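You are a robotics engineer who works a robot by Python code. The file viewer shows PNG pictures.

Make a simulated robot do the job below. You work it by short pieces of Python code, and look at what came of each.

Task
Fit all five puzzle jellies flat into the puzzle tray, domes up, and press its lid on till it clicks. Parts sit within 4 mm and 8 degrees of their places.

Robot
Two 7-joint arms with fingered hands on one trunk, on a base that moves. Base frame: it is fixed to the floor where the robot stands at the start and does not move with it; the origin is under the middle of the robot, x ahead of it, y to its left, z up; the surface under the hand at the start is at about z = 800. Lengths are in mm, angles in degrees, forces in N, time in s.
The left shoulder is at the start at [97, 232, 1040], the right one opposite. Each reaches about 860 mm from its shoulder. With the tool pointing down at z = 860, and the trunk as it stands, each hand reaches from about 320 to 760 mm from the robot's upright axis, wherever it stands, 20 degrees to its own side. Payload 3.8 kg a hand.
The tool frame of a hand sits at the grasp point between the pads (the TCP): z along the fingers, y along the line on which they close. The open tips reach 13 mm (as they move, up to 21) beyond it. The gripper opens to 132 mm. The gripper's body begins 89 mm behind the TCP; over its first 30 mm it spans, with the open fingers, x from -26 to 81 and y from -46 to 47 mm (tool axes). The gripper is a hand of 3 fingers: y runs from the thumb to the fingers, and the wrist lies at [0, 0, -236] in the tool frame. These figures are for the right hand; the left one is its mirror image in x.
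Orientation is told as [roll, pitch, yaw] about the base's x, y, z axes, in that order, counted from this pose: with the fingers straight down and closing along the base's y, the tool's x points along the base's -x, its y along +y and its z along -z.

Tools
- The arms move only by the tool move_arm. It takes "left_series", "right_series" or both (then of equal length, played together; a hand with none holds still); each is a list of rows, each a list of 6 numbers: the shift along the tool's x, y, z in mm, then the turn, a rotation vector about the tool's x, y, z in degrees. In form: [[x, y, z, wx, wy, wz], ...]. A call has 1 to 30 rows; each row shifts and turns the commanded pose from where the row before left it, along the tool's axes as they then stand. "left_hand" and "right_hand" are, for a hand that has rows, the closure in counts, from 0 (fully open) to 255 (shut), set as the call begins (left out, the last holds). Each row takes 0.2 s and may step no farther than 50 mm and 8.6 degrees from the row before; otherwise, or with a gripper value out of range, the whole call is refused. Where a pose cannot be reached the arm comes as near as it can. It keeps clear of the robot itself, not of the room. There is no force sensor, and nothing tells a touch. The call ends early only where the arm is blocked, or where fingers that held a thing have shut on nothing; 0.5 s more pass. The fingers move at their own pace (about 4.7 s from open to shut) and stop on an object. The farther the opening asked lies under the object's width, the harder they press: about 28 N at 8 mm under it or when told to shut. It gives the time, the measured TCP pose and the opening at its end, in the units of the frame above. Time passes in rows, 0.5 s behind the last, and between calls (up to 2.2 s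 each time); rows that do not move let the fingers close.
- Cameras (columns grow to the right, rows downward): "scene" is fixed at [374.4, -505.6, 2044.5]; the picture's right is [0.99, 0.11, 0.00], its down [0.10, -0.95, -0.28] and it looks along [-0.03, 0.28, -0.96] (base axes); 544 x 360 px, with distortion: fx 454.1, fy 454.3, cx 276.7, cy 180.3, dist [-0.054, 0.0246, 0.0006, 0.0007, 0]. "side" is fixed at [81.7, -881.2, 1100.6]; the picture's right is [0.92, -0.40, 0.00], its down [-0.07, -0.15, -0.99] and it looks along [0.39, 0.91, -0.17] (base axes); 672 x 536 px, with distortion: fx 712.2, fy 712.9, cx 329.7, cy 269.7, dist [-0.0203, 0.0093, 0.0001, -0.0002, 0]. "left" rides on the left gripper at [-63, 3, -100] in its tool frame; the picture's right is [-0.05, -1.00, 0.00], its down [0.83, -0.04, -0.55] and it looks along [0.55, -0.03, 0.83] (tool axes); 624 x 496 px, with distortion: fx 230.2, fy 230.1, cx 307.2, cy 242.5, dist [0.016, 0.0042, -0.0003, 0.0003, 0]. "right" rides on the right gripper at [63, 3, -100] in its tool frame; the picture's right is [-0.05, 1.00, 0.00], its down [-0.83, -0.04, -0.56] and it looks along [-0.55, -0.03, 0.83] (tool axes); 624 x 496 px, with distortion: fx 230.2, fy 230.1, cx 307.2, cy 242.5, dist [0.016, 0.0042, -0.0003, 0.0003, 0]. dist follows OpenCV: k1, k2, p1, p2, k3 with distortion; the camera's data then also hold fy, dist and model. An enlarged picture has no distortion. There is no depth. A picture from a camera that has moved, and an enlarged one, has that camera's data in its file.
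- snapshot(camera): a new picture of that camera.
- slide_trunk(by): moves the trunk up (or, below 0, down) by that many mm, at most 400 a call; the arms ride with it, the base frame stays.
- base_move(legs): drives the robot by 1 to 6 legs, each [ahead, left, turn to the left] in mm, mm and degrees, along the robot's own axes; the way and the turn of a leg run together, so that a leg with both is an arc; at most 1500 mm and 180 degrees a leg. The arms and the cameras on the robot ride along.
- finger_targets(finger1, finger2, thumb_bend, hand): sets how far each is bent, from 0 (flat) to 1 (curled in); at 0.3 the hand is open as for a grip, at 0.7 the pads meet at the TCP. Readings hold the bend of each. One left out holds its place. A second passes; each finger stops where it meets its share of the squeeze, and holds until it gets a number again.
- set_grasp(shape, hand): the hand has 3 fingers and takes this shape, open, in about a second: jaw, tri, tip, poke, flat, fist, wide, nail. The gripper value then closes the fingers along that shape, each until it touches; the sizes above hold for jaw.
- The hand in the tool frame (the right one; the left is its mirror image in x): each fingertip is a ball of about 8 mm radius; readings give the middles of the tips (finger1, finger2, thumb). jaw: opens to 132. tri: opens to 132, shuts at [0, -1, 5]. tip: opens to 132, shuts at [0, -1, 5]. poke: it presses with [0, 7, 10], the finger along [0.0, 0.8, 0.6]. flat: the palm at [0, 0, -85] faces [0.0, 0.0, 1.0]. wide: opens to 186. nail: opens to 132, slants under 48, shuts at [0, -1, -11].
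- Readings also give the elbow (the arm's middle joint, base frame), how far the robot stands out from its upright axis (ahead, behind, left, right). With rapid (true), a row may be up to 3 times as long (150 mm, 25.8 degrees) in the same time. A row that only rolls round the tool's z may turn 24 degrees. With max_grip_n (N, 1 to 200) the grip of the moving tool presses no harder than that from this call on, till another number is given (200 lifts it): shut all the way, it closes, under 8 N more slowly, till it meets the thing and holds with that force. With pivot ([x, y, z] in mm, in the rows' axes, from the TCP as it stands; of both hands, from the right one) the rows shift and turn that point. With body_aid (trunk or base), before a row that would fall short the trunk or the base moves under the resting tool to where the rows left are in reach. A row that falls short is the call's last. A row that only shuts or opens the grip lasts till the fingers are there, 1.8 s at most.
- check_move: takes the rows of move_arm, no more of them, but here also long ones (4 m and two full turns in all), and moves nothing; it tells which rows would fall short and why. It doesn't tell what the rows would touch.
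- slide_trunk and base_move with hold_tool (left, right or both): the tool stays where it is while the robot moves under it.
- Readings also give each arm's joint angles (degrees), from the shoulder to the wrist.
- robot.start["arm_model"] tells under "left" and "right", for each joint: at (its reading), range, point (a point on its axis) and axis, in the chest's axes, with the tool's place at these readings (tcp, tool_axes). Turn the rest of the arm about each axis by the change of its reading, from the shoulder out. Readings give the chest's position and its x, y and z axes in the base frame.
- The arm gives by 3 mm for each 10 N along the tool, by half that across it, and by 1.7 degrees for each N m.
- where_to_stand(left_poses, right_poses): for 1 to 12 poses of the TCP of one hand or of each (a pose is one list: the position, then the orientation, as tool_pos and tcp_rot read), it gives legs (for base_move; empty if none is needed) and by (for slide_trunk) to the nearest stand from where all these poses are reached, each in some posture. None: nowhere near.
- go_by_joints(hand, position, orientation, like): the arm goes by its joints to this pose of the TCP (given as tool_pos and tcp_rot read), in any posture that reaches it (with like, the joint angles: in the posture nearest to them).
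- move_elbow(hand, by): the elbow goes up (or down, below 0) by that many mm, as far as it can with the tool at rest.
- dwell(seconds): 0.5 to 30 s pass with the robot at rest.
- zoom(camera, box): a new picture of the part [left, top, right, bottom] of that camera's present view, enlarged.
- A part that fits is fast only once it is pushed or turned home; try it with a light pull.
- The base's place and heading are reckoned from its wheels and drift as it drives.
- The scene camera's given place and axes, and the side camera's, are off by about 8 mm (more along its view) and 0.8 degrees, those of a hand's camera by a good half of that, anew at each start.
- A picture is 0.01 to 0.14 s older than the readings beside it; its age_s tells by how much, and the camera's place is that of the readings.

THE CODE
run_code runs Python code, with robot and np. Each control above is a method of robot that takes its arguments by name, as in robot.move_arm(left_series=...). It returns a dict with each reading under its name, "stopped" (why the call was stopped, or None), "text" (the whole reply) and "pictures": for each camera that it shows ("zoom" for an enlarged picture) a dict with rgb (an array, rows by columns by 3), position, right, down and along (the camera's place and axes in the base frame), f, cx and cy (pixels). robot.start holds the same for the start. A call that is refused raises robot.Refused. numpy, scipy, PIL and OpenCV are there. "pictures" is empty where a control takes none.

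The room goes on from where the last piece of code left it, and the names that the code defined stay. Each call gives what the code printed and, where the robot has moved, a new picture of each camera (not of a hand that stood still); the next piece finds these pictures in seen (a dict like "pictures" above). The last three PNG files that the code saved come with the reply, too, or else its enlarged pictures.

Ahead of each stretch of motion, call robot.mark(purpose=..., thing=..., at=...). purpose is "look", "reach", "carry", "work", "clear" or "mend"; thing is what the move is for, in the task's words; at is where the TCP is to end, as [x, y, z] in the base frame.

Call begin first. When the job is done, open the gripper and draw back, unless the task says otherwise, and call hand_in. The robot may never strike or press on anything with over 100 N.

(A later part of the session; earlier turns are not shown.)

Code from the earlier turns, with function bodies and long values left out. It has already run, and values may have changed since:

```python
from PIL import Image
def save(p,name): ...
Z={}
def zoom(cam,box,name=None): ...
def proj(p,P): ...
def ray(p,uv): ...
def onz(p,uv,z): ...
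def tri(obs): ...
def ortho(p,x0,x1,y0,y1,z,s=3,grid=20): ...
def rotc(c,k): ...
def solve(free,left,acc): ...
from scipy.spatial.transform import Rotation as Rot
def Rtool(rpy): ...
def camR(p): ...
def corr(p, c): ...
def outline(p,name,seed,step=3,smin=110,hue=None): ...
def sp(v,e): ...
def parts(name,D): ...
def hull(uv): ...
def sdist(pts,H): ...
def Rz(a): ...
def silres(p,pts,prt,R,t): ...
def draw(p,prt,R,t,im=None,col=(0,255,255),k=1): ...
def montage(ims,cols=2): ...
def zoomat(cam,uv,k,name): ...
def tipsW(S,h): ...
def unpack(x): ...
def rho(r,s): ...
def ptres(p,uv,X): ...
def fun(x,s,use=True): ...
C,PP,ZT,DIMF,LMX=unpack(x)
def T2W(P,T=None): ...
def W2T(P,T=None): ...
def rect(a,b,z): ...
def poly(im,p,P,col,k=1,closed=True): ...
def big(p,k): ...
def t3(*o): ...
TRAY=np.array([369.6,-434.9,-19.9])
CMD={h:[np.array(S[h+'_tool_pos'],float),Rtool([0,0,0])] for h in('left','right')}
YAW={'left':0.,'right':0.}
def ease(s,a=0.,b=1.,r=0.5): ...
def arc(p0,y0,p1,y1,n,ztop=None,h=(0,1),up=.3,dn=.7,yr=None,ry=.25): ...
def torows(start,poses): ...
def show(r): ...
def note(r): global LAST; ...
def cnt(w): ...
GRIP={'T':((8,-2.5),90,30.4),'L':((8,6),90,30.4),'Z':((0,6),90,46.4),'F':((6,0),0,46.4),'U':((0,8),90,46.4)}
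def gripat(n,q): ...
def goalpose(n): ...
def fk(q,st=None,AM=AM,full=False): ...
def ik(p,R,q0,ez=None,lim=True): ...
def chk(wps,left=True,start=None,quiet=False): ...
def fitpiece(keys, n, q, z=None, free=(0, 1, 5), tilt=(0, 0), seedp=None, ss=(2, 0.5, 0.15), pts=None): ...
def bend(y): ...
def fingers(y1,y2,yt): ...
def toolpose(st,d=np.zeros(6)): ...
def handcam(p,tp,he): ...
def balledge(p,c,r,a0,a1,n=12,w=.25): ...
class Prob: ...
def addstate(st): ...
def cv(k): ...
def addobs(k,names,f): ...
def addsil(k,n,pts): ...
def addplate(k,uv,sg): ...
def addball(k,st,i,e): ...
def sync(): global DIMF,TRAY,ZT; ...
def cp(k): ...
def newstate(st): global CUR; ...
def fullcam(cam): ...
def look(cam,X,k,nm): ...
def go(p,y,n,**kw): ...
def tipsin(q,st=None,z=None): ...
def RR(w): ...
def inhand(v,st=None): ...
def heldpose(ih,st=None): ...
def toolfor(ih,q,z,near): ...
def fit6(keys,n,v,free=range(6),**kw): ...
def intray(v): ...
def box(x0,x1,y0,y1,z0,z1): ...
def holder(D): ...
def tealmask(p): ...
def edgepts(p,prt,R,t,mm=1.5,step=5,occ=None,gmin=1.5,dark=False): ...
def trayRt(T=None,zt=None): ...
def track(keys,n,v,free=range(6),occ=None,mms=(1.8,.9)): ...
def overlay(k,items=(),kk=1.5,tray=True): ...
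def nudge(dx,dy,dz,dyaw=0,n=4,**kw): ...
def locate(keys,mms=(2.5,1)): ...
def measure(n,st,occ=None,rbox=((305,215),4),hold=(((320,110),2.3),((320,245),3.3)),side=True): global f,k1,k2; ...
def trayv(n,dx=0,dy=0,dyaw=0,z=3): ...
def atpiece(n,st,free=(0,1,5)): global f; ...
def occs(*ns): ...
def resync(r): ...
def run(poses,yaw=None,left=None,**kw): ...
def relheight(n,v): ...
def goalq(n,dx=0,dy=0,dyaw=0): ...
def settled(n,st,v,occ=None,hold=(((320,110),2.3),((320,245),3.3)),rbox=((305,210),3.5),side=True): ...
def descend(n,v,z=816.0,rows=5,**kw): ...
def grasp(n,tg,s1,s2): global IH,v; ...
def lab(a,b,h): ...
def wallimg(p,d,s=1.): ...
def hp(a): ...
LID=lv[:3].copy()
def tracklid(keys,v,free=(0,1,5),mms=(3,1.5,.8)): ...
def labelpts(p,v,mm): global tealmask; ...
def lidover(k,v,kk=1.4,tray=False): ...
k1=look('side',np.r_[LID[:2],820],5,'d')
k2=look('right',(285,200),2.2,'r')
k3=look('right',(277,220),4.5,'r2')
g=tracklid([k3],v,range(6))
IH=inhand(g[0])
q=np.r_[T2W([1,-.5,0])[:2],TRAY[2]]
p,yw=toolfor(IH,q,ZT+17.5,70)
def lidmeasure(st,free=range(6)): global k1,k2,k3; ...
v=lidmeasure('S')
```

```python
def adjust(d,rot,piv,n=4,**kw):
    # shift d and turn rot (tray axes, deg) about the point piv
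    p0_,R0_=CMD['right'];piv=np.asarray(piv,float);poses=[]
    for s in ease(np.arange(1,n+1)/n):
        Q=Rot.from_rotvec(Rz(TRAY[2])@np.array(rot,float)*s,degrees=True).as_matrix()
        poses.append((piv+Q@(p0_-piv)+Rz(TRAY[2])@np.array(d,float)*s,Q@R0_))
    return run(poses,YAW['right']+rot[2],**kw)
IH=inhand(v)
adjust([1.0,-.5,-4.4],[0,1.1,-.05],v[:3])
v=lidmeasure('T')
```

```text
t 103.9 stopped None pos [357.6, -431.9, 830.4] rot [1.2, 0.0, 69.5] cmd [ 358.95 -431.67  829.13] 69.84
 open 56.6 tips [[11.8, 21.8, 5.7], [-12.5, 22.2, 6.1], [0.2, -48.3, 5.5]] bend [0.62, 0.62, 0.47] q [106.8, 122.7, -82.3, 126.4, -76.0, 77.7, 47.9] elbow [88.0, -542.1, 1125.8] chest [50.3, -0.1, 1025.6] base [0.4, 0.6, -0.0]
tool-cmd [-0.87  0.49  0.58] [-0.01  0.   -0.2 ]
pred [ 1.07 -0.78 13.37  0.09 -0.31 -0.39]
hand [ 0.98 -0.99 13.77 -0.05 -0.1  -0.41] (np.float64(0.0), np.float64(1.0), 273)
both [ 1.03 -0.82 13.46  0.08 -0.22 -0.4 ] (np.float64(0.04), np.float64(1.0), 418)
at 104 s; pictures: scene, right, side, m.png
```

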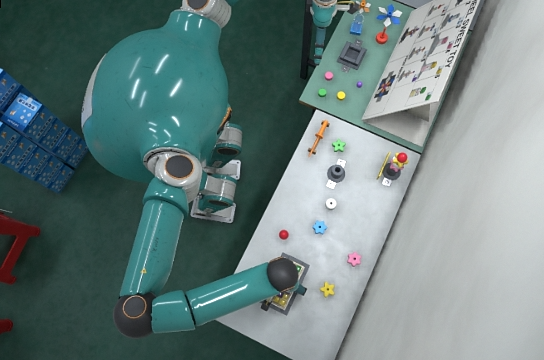

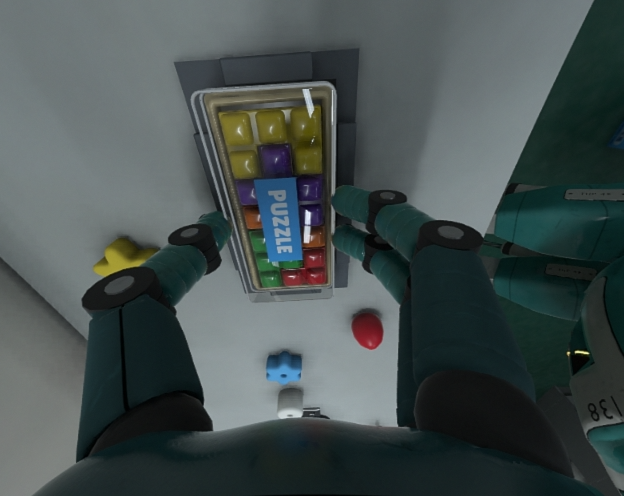

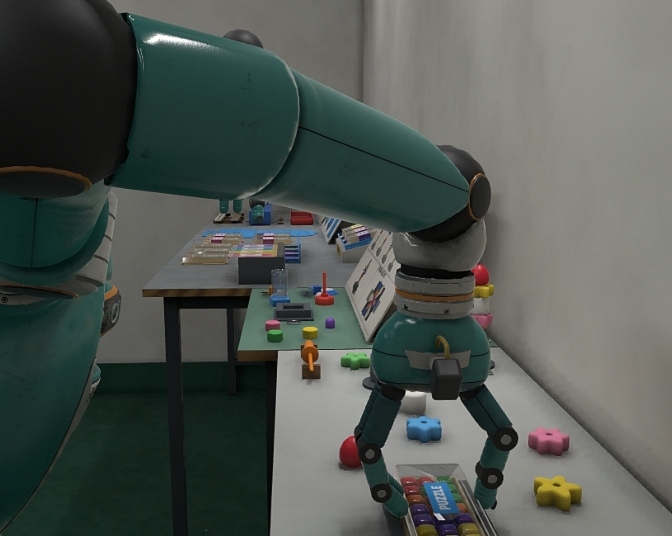

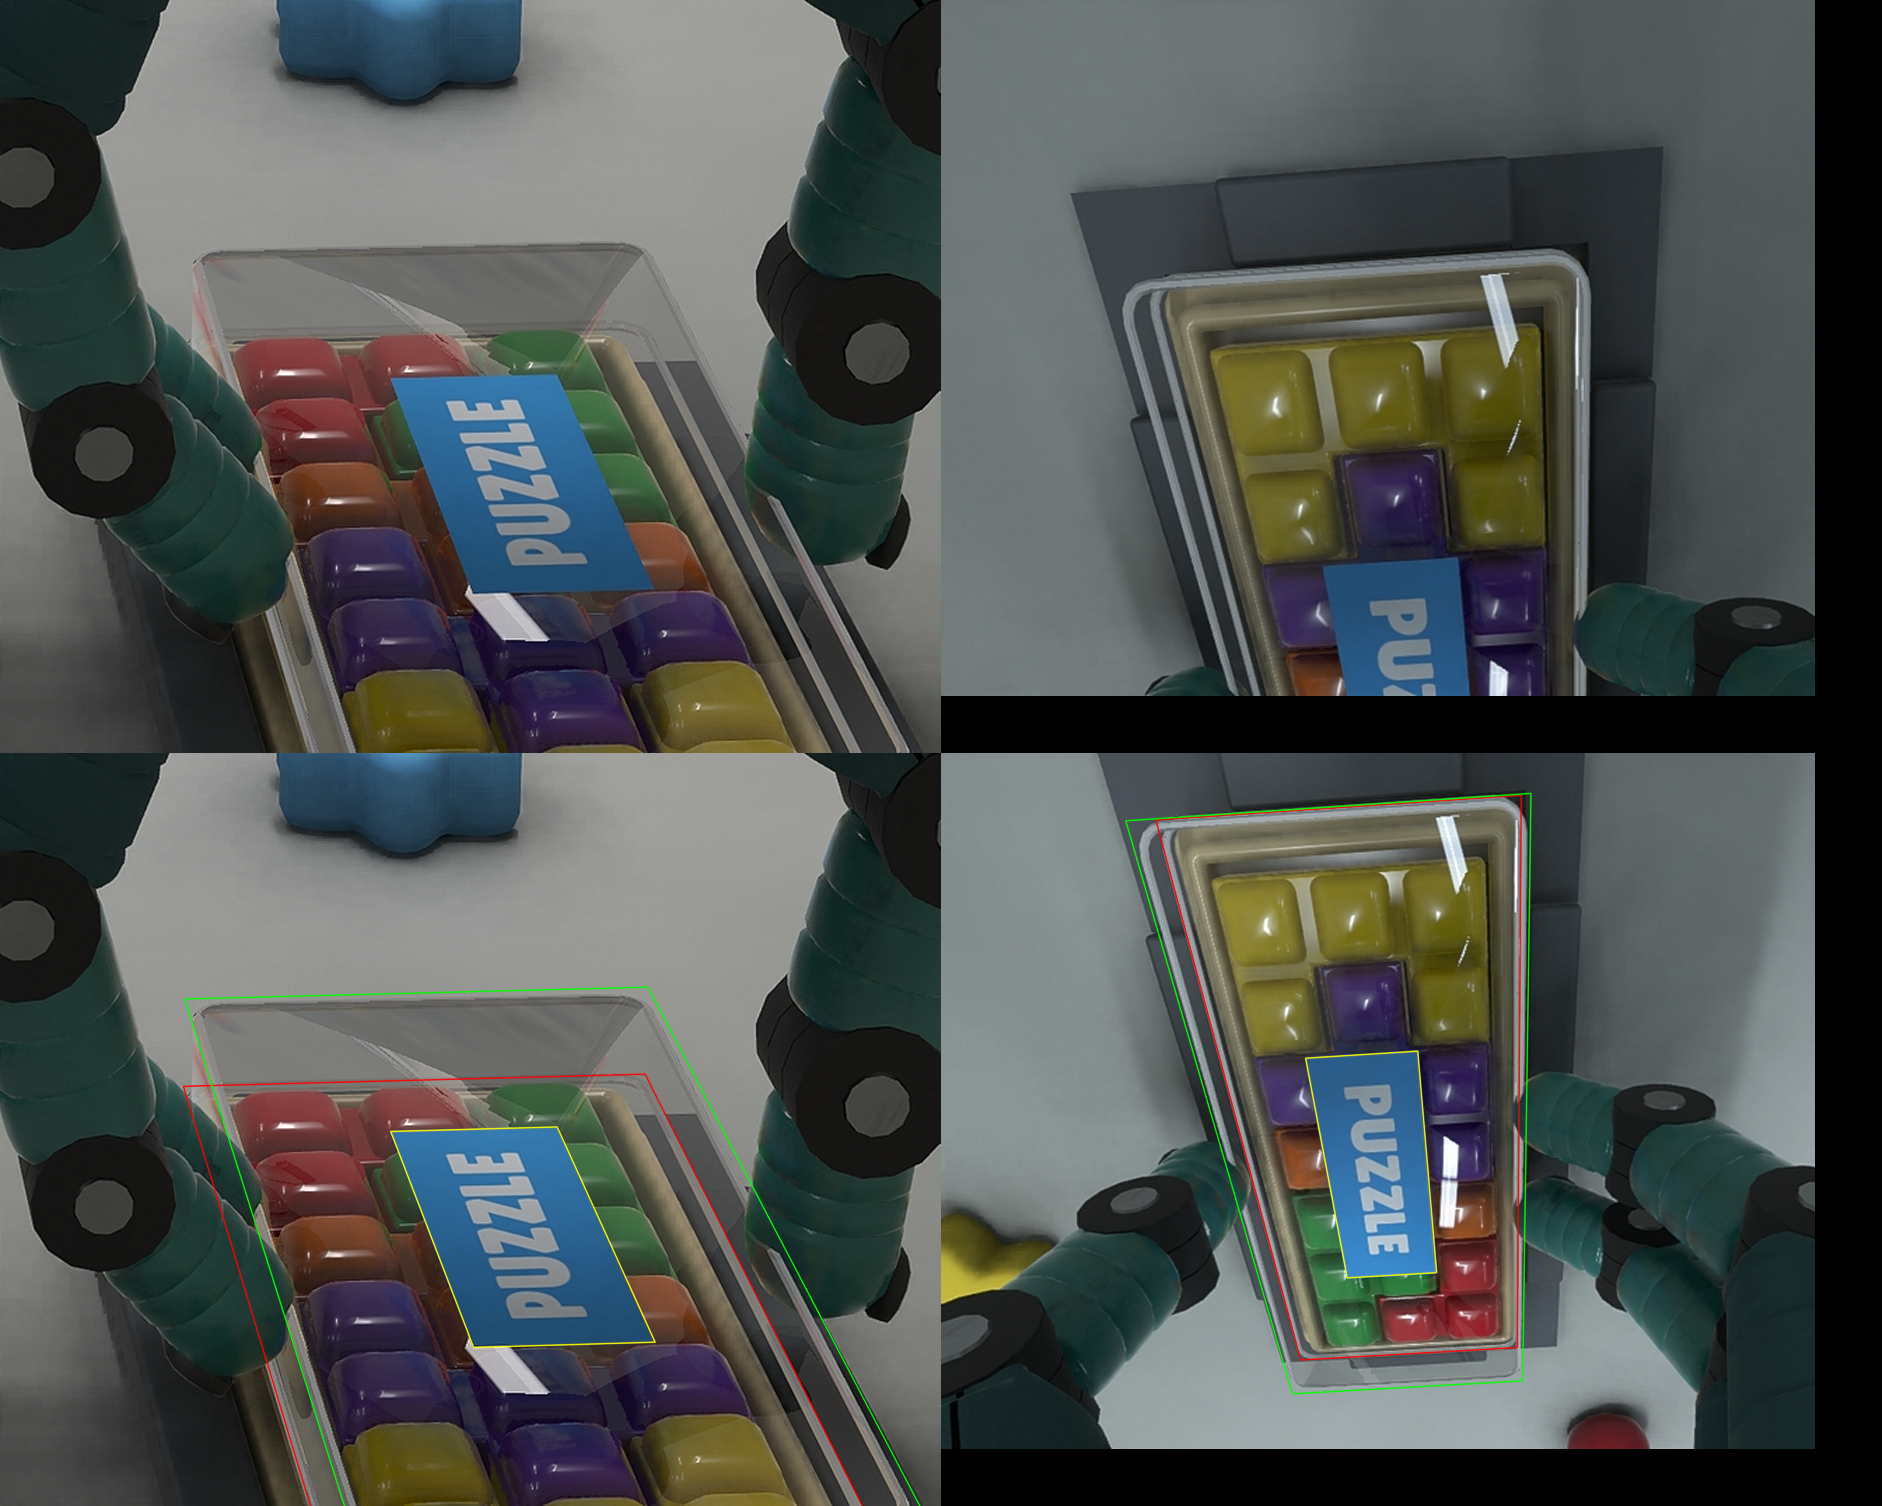

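```python
IH=inhand(v)
adjust([-.55,.25,-2.0],[0,0,.3],v[:3],n=3)
v=lidmeasure('U')
```

```text
t 104.8 stopped None pos [356.8, -431.1, 826.8] rot [1.1, 0.0, 70.1] cmd [ 358.5  -431.31  827.13] 70.14
 open 56.6 tips [[11.8, 21.8, 5.7], [-12.5, 22.2, 6.1], [0.2, -48.3, 5.5]] bend [0.62, 0.62, 0.47] q [106.5, 122.7, -82.5, 126.7, -76.3, 77.2, 47.6] elbow [88.0, -542.1, 1125.8] chest [50.3, -0.1, 1025.6] base [0.4, 0.6, -0.0]
tool-cmd [-1.18  1.2   0.11] [ 0.02 -0.   -0.12]
pred [-0.04  0.05 11.    0.11 -0.27  0.13]
hand [-0.07 -0.02 11.33  0.45 -0.16  0.06] (np.float64(0.0), np.float64(1.0), 273)
both [-0.05  0.04 11.19  0.52 -0.05  0.05] (np.float64(0.04), np.float64(1.0), 420)
at 105 s; pictures: scene, side, m.png
```

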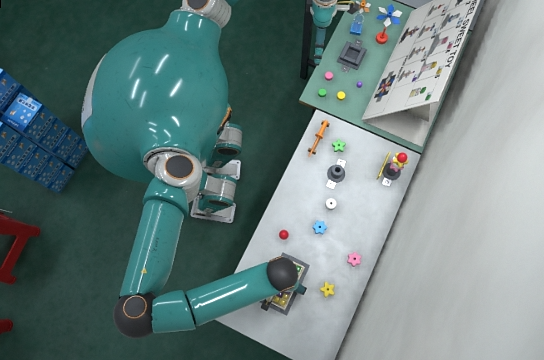

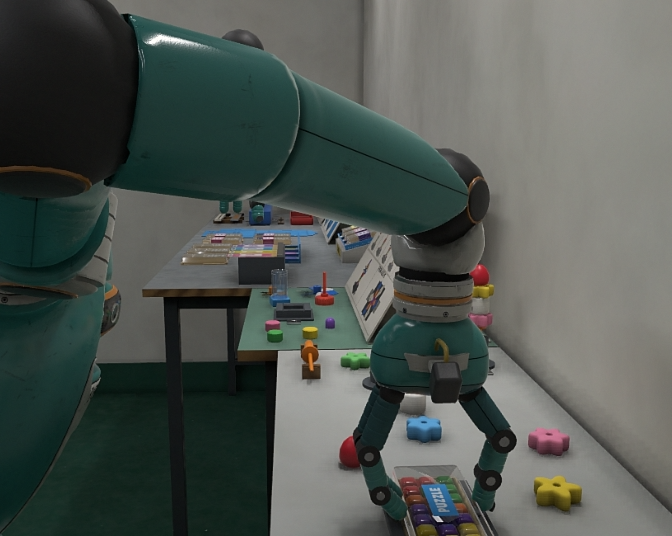

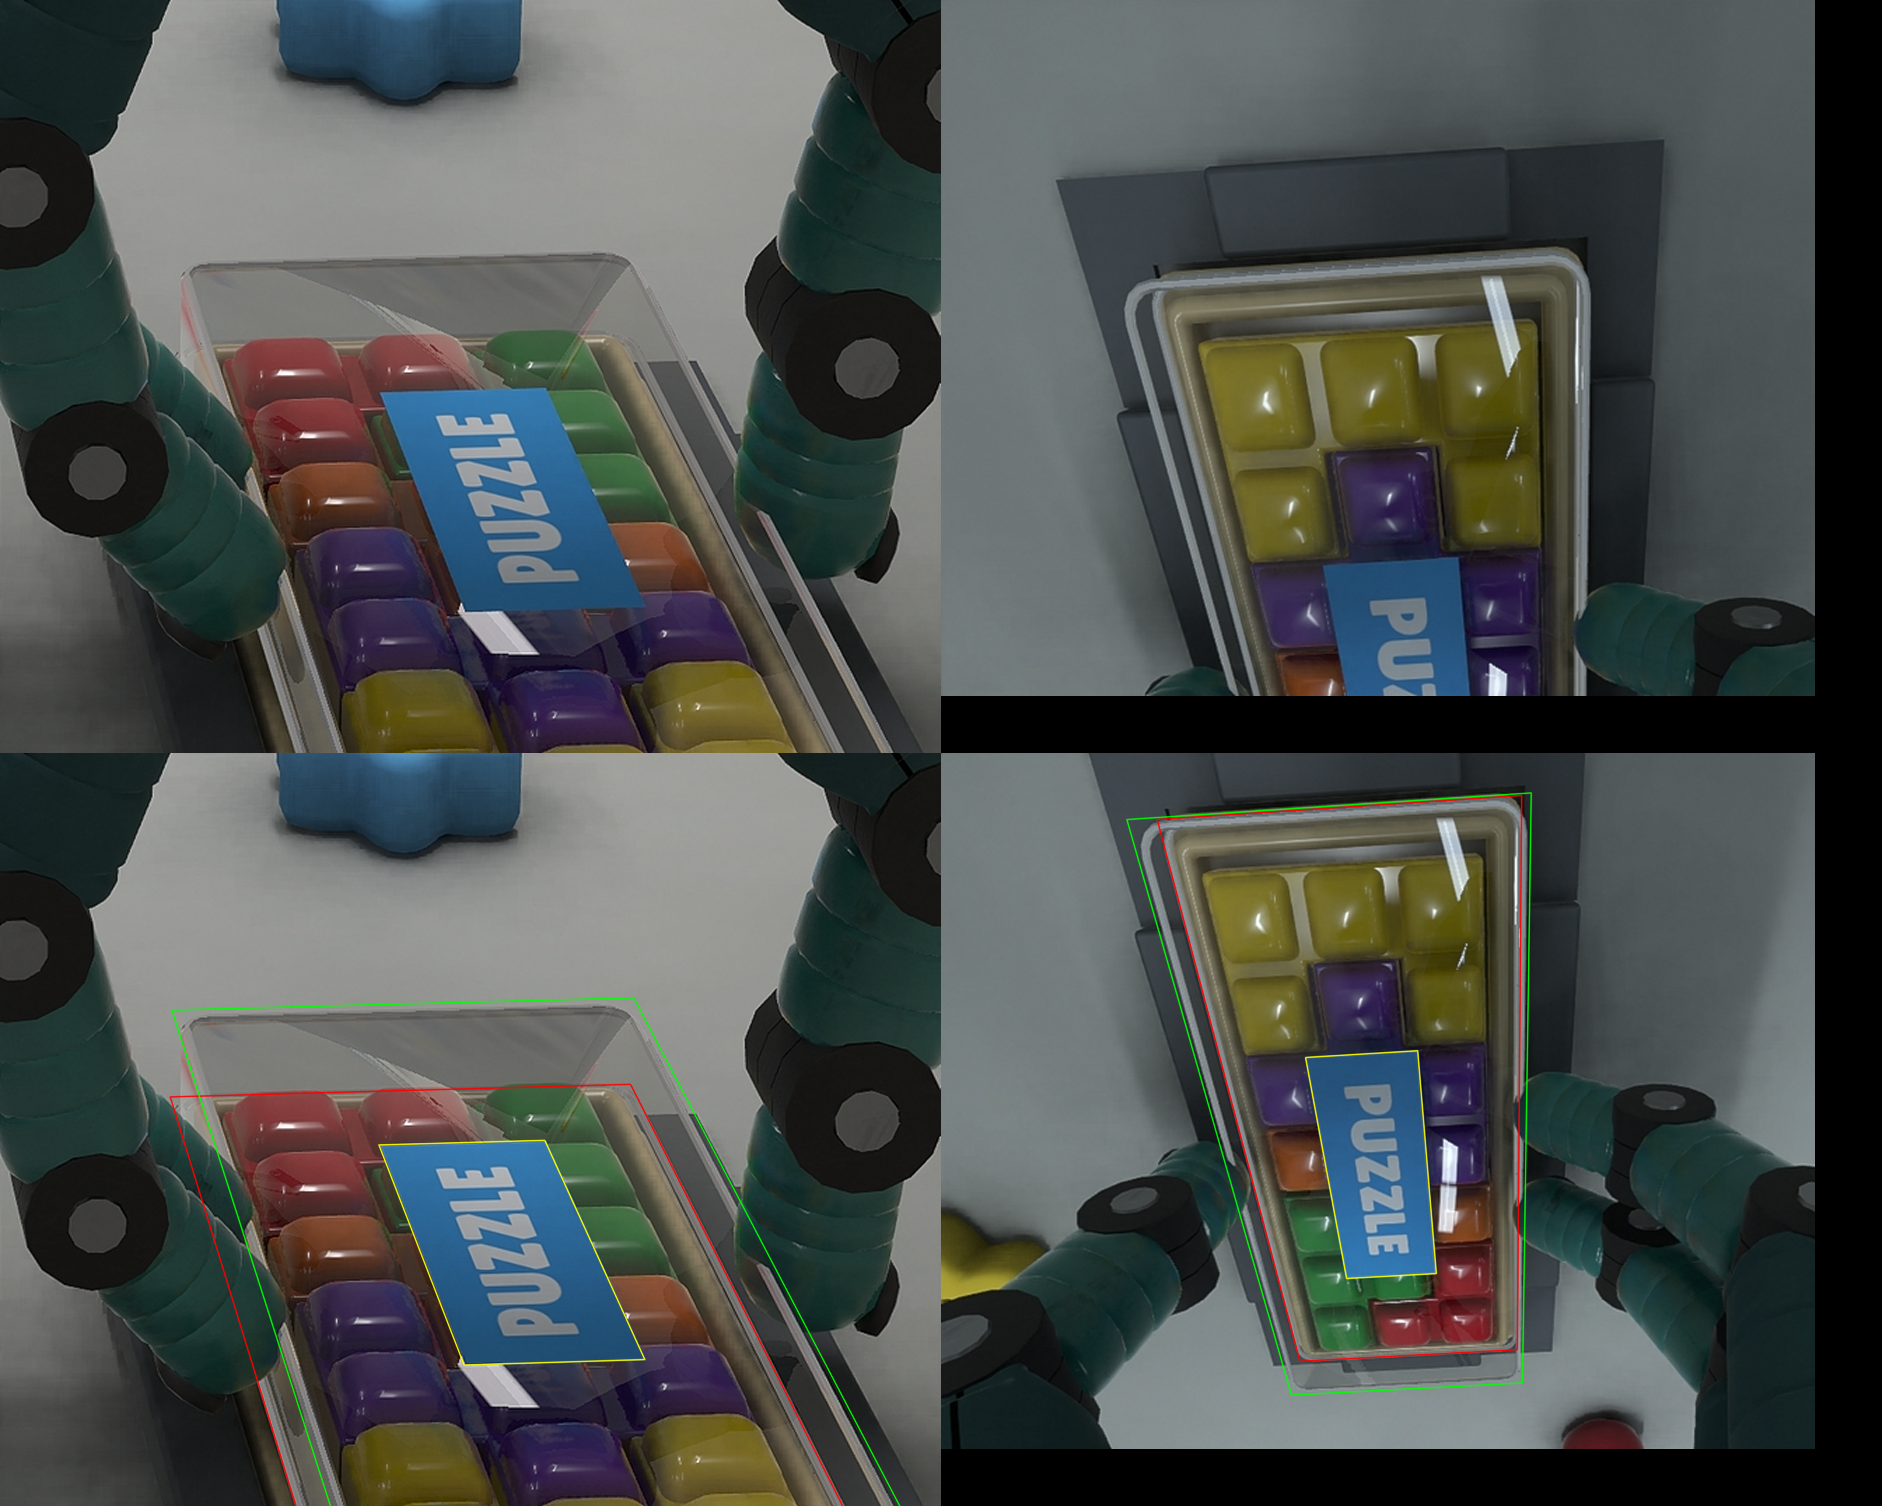

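```python
robot.mark(purpose='work',thing='puzzle tray lid',at=[float(a) for a in CMD['right'][0]+[0,0,-5]])
IH=inhand(v)
adjust([0,.15,-2.6],[0,0,0],v[:3],n=3)
v=lidmeasure('V')
```

```text
t 105.5 stopped None pos [358.3, -432.8, 824.7] rot [1.2, 0.0, 70.0] cmd [ 358.55 -431.16  824.53] 70.14
 open 56.6 tips [[11.8, 21.8, 5.7], [-12.5, 22.2, 6.1], [0.2, -48.3, 5.5]] bend [0.62, 0.61, 0.47] q [106.2, 122.6, -82.7, 126.7, -76.5, 76.8, 47.6] elbow [89.7, -545.4, 1127.6] chest [50.3, -0.1, 1025.6] base [0.4, 0.6, -0.0]
tool-cmd [-1.39  0.38  0.28] [-0.    0.   -0.12]
pred [ 0.03 -0.67  8.75  0.5  -0.   -0.  ]
hand [-0.05 -0.84  8.91 -0.03  0.01  0.05] (np.float64(0.0), np.float64(0.99), 273)
both [ 0.04 -0.6   8.45  0.16 -0.22  0.09] (np.float64(0.04), np.float64(0.98), 419)
at 106 s; pictures: scene, side, m.png
```

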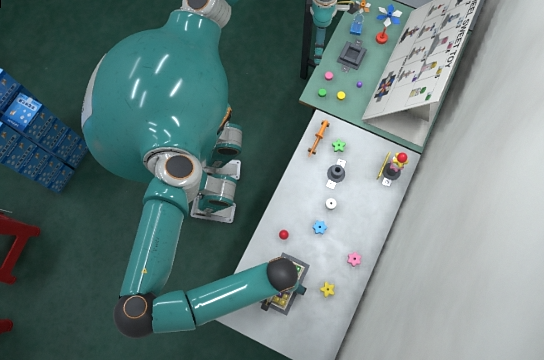

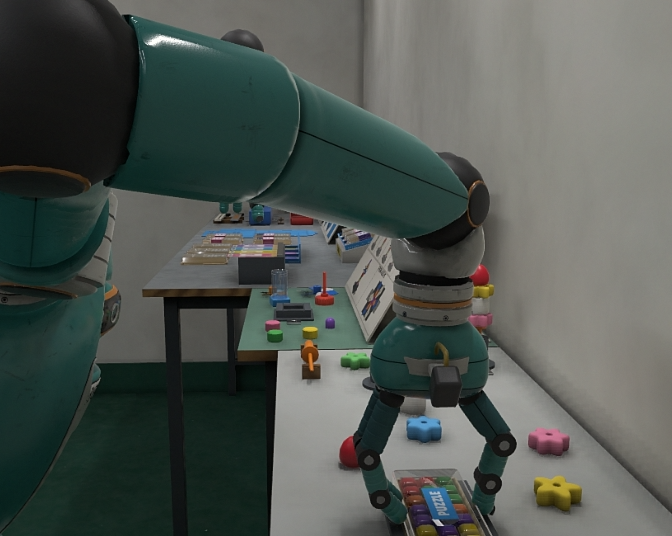

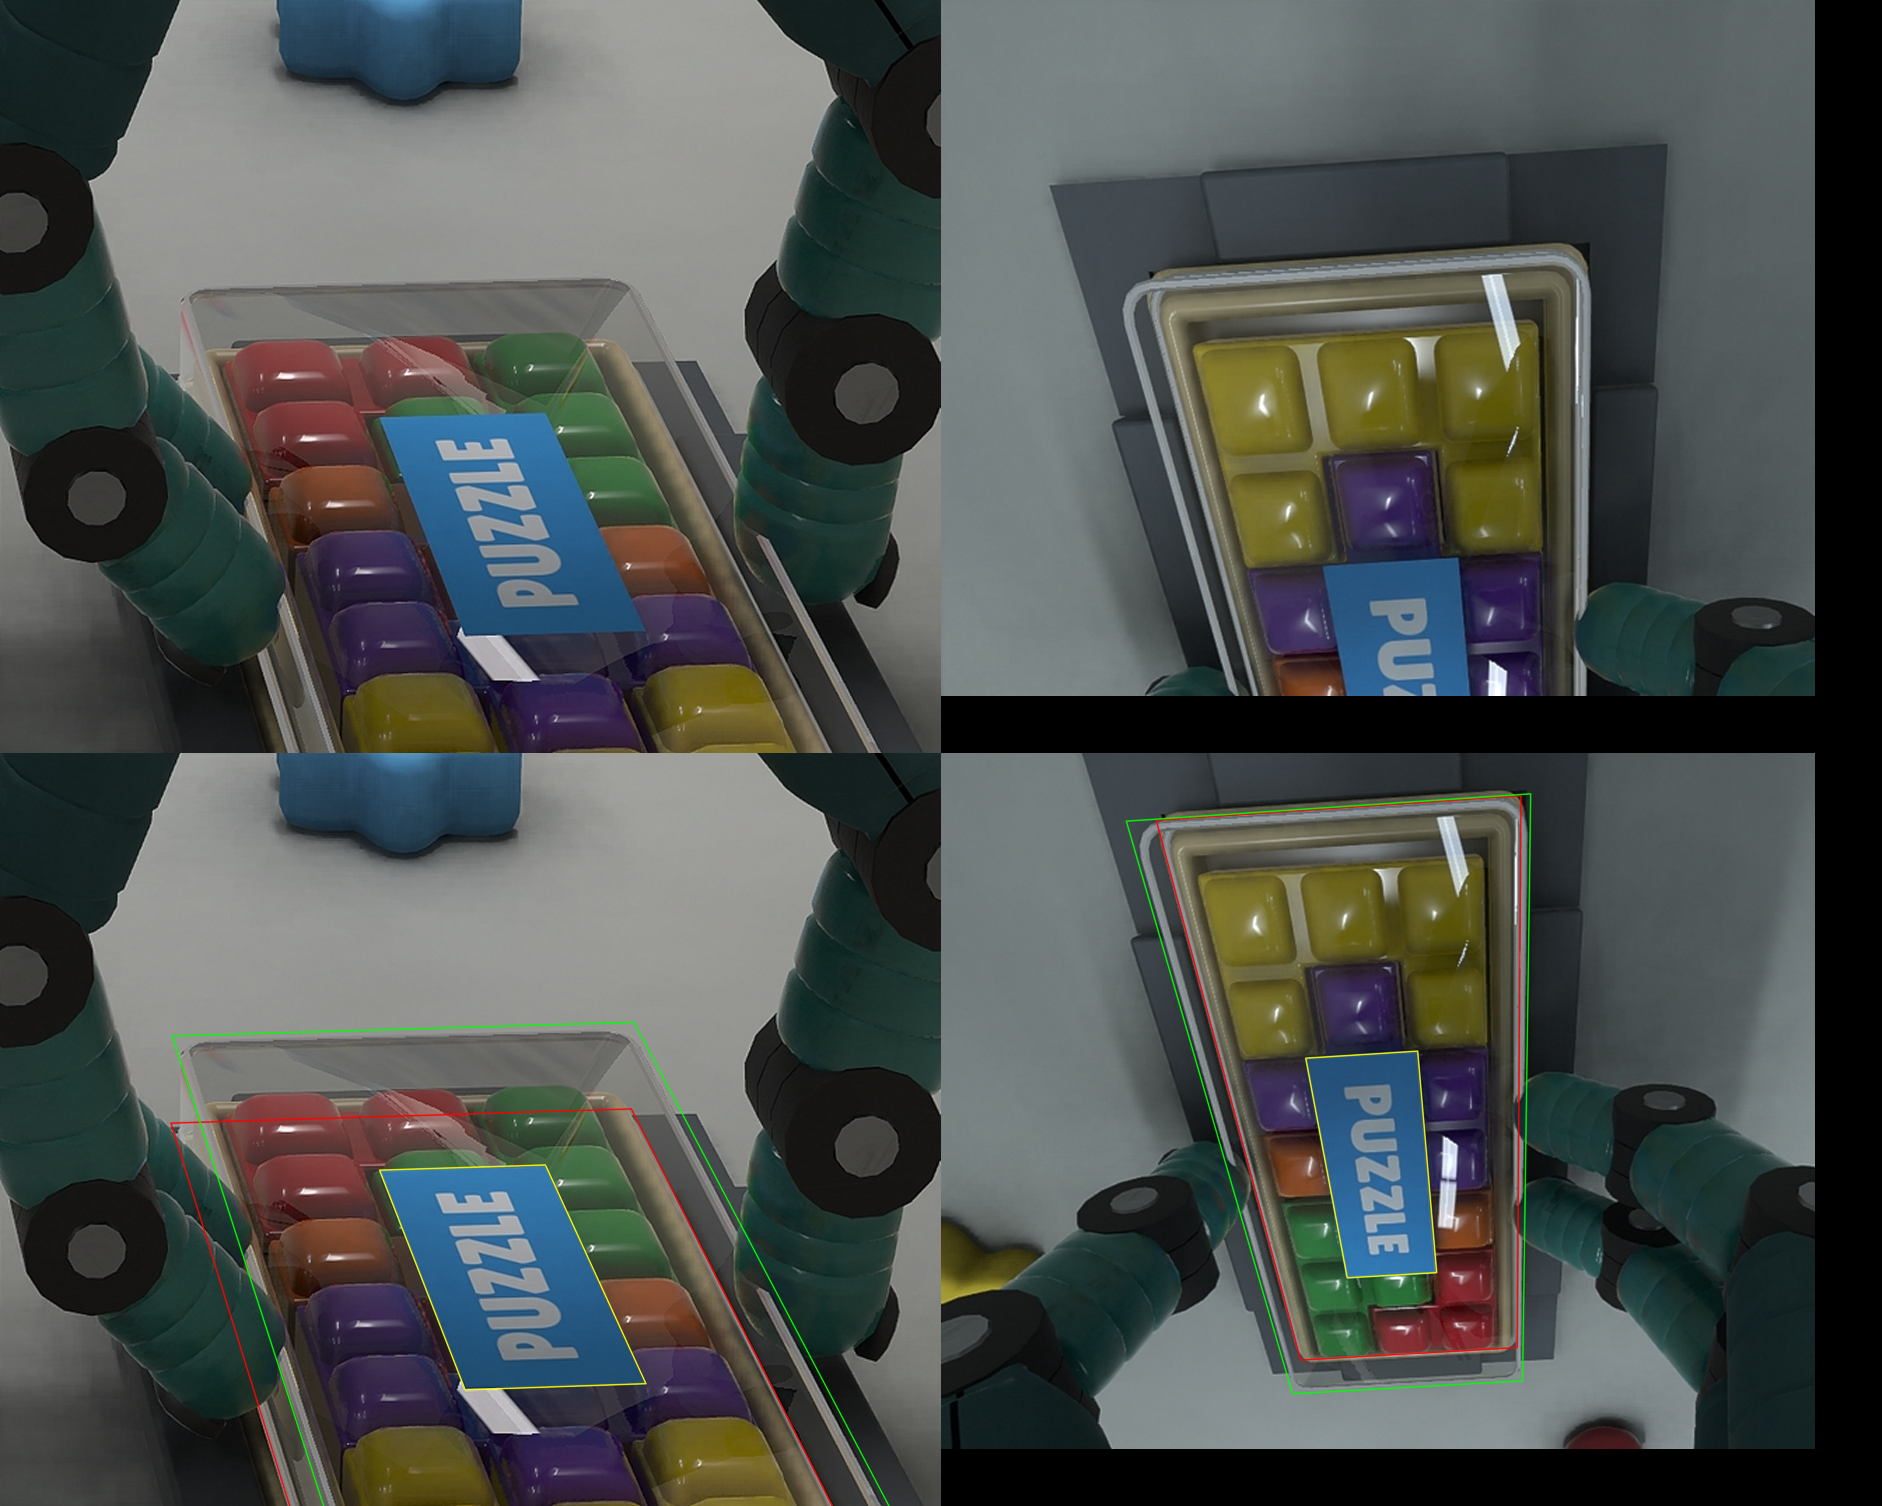

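```python
IH=inhand(v)
adjust([0,.4,-6],[0,0,0],v[:3],n=6,max_grip_n=20)
v=lidmeasure('W');print(tipsin(v,z=v[2]))
```

```text
t 106.9 stopped None pos [357.4, -431.4, 822.2] rot [0.7, 0.0, 70.0] cmd [ 358.68 -430.79  818.53] 70.14
 open 56.4 tips [[11.8, 21.8, 5.7], [-12.5, 22.2, 6.1], [0.2, -48.3, 5.5]] bend [0.62, 0.62, 0.47] q [105.8, 122.5, -82.9, 127.0, -77.1, 76.0, 47.9] elbow [89.7, -545.4, 1127.6] chest [49.8, 0.1, 1025.7] base [0.4, 0.6, -0.0]
tool-cmd [-1.2   0.46  3.82] [-0.03 -0.03 -0.11]
pred [ 0.28 -0.06  6.06  0.14 -0.51  0.1 ]
hand [ 0.16 -0.46  7.57 -0.15 -0.09  0.08] (np.float64(0.0), np.float64(0.99), 274)
both [ 0.28 -0.22  7.1   0.05 -0.44  0.09] (np.float64(0.04), np.float64(0.99), 421)
[[-35.17 -11.26   9.63]
 [-35.52  13.04   9.23]
 [ 34.96   0.18   8.77]]
at 107 s; pictures: scene, side, m.png
```

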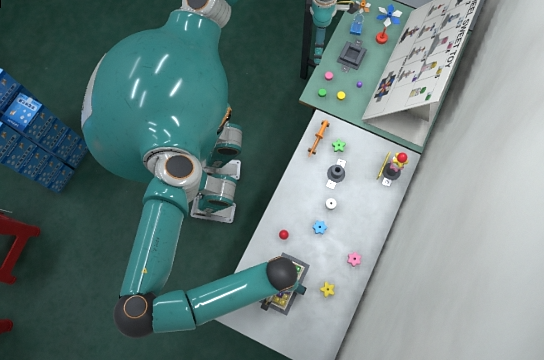

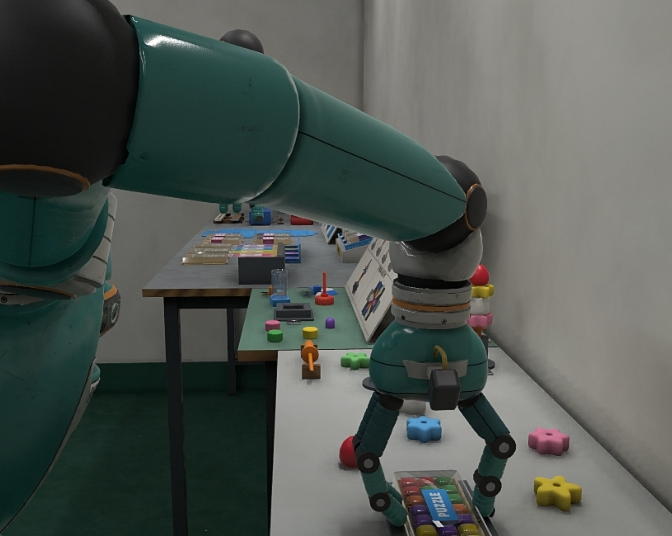

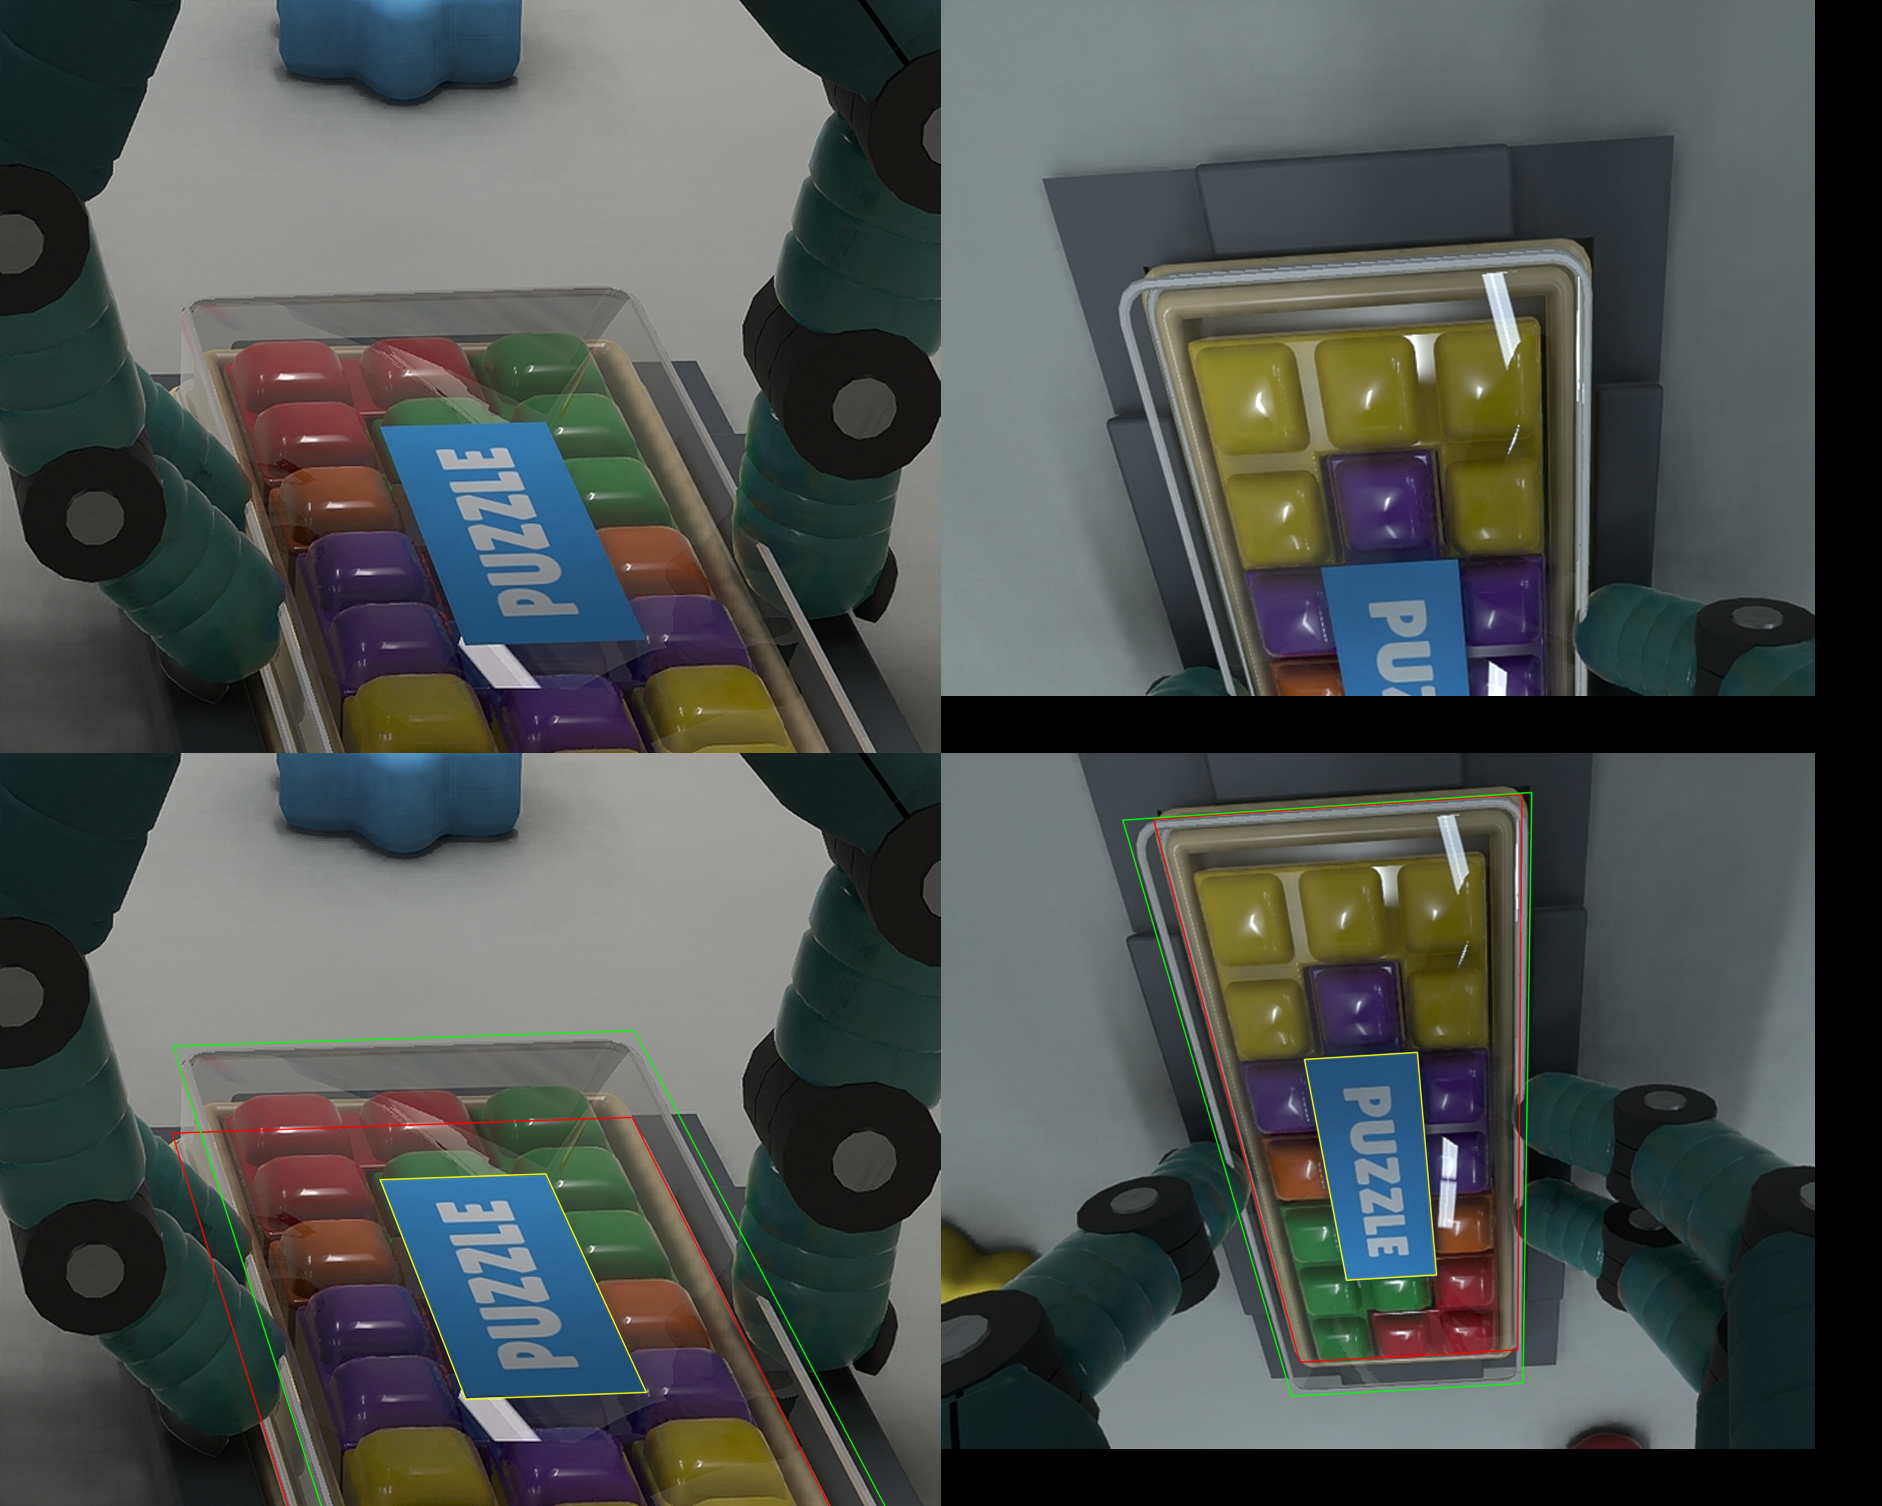

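```python
IH=inhand(v)
adjust([0,0,-4.5],[0,0,0],v[:3],n=4,max_grip_n=28)
v=lidmeasure('X');print(tipsin(v,z=ZT))
```

```text
t 107.8 stopped None pos [358.0, -430.2, 821.6] rot [0.7, 0.0, 70.1] cmd [ 358.68 -430.79  814.03] 70.14
 open 56.4 tips [[12.2, 20.4, 6.2], [-11.8, 22.7, 5.4], [-0.6, -48.8, 3.2]] bend [0.62, 0.62, 0.47] q [105.6, 122.4, -82.9, 126.9, -77.2, 75.8, 47.8] elbow [92.3, -543.1, 1127.0] chest [49.6, 1.4, 1026.7] base [0.4, 0.6, -0.0]
tool-cmd [-1.01  0.6   7.23] [-0.04 -0.05 -0.15]
pred [ 0.41 -0.02  6.01  0.06 -0.47  0.1 ]
hand [ 0.25 -0.17  7.46 -0.04 -0.01  0.07] (np.float64(0.01), np.float64(0.99), 276)
both [ 0.31 -0.03  7.19  0.09 -0.23  0.07] (np.float64(0.03), np.float64(0.99), 422)
[[-33.67 -11.67  15.1 ]
 [-35.92  12.34  15.92]
 [ 35.59   1.01  17.08]]
at 108 s; pictures: scene, side, m.png
```

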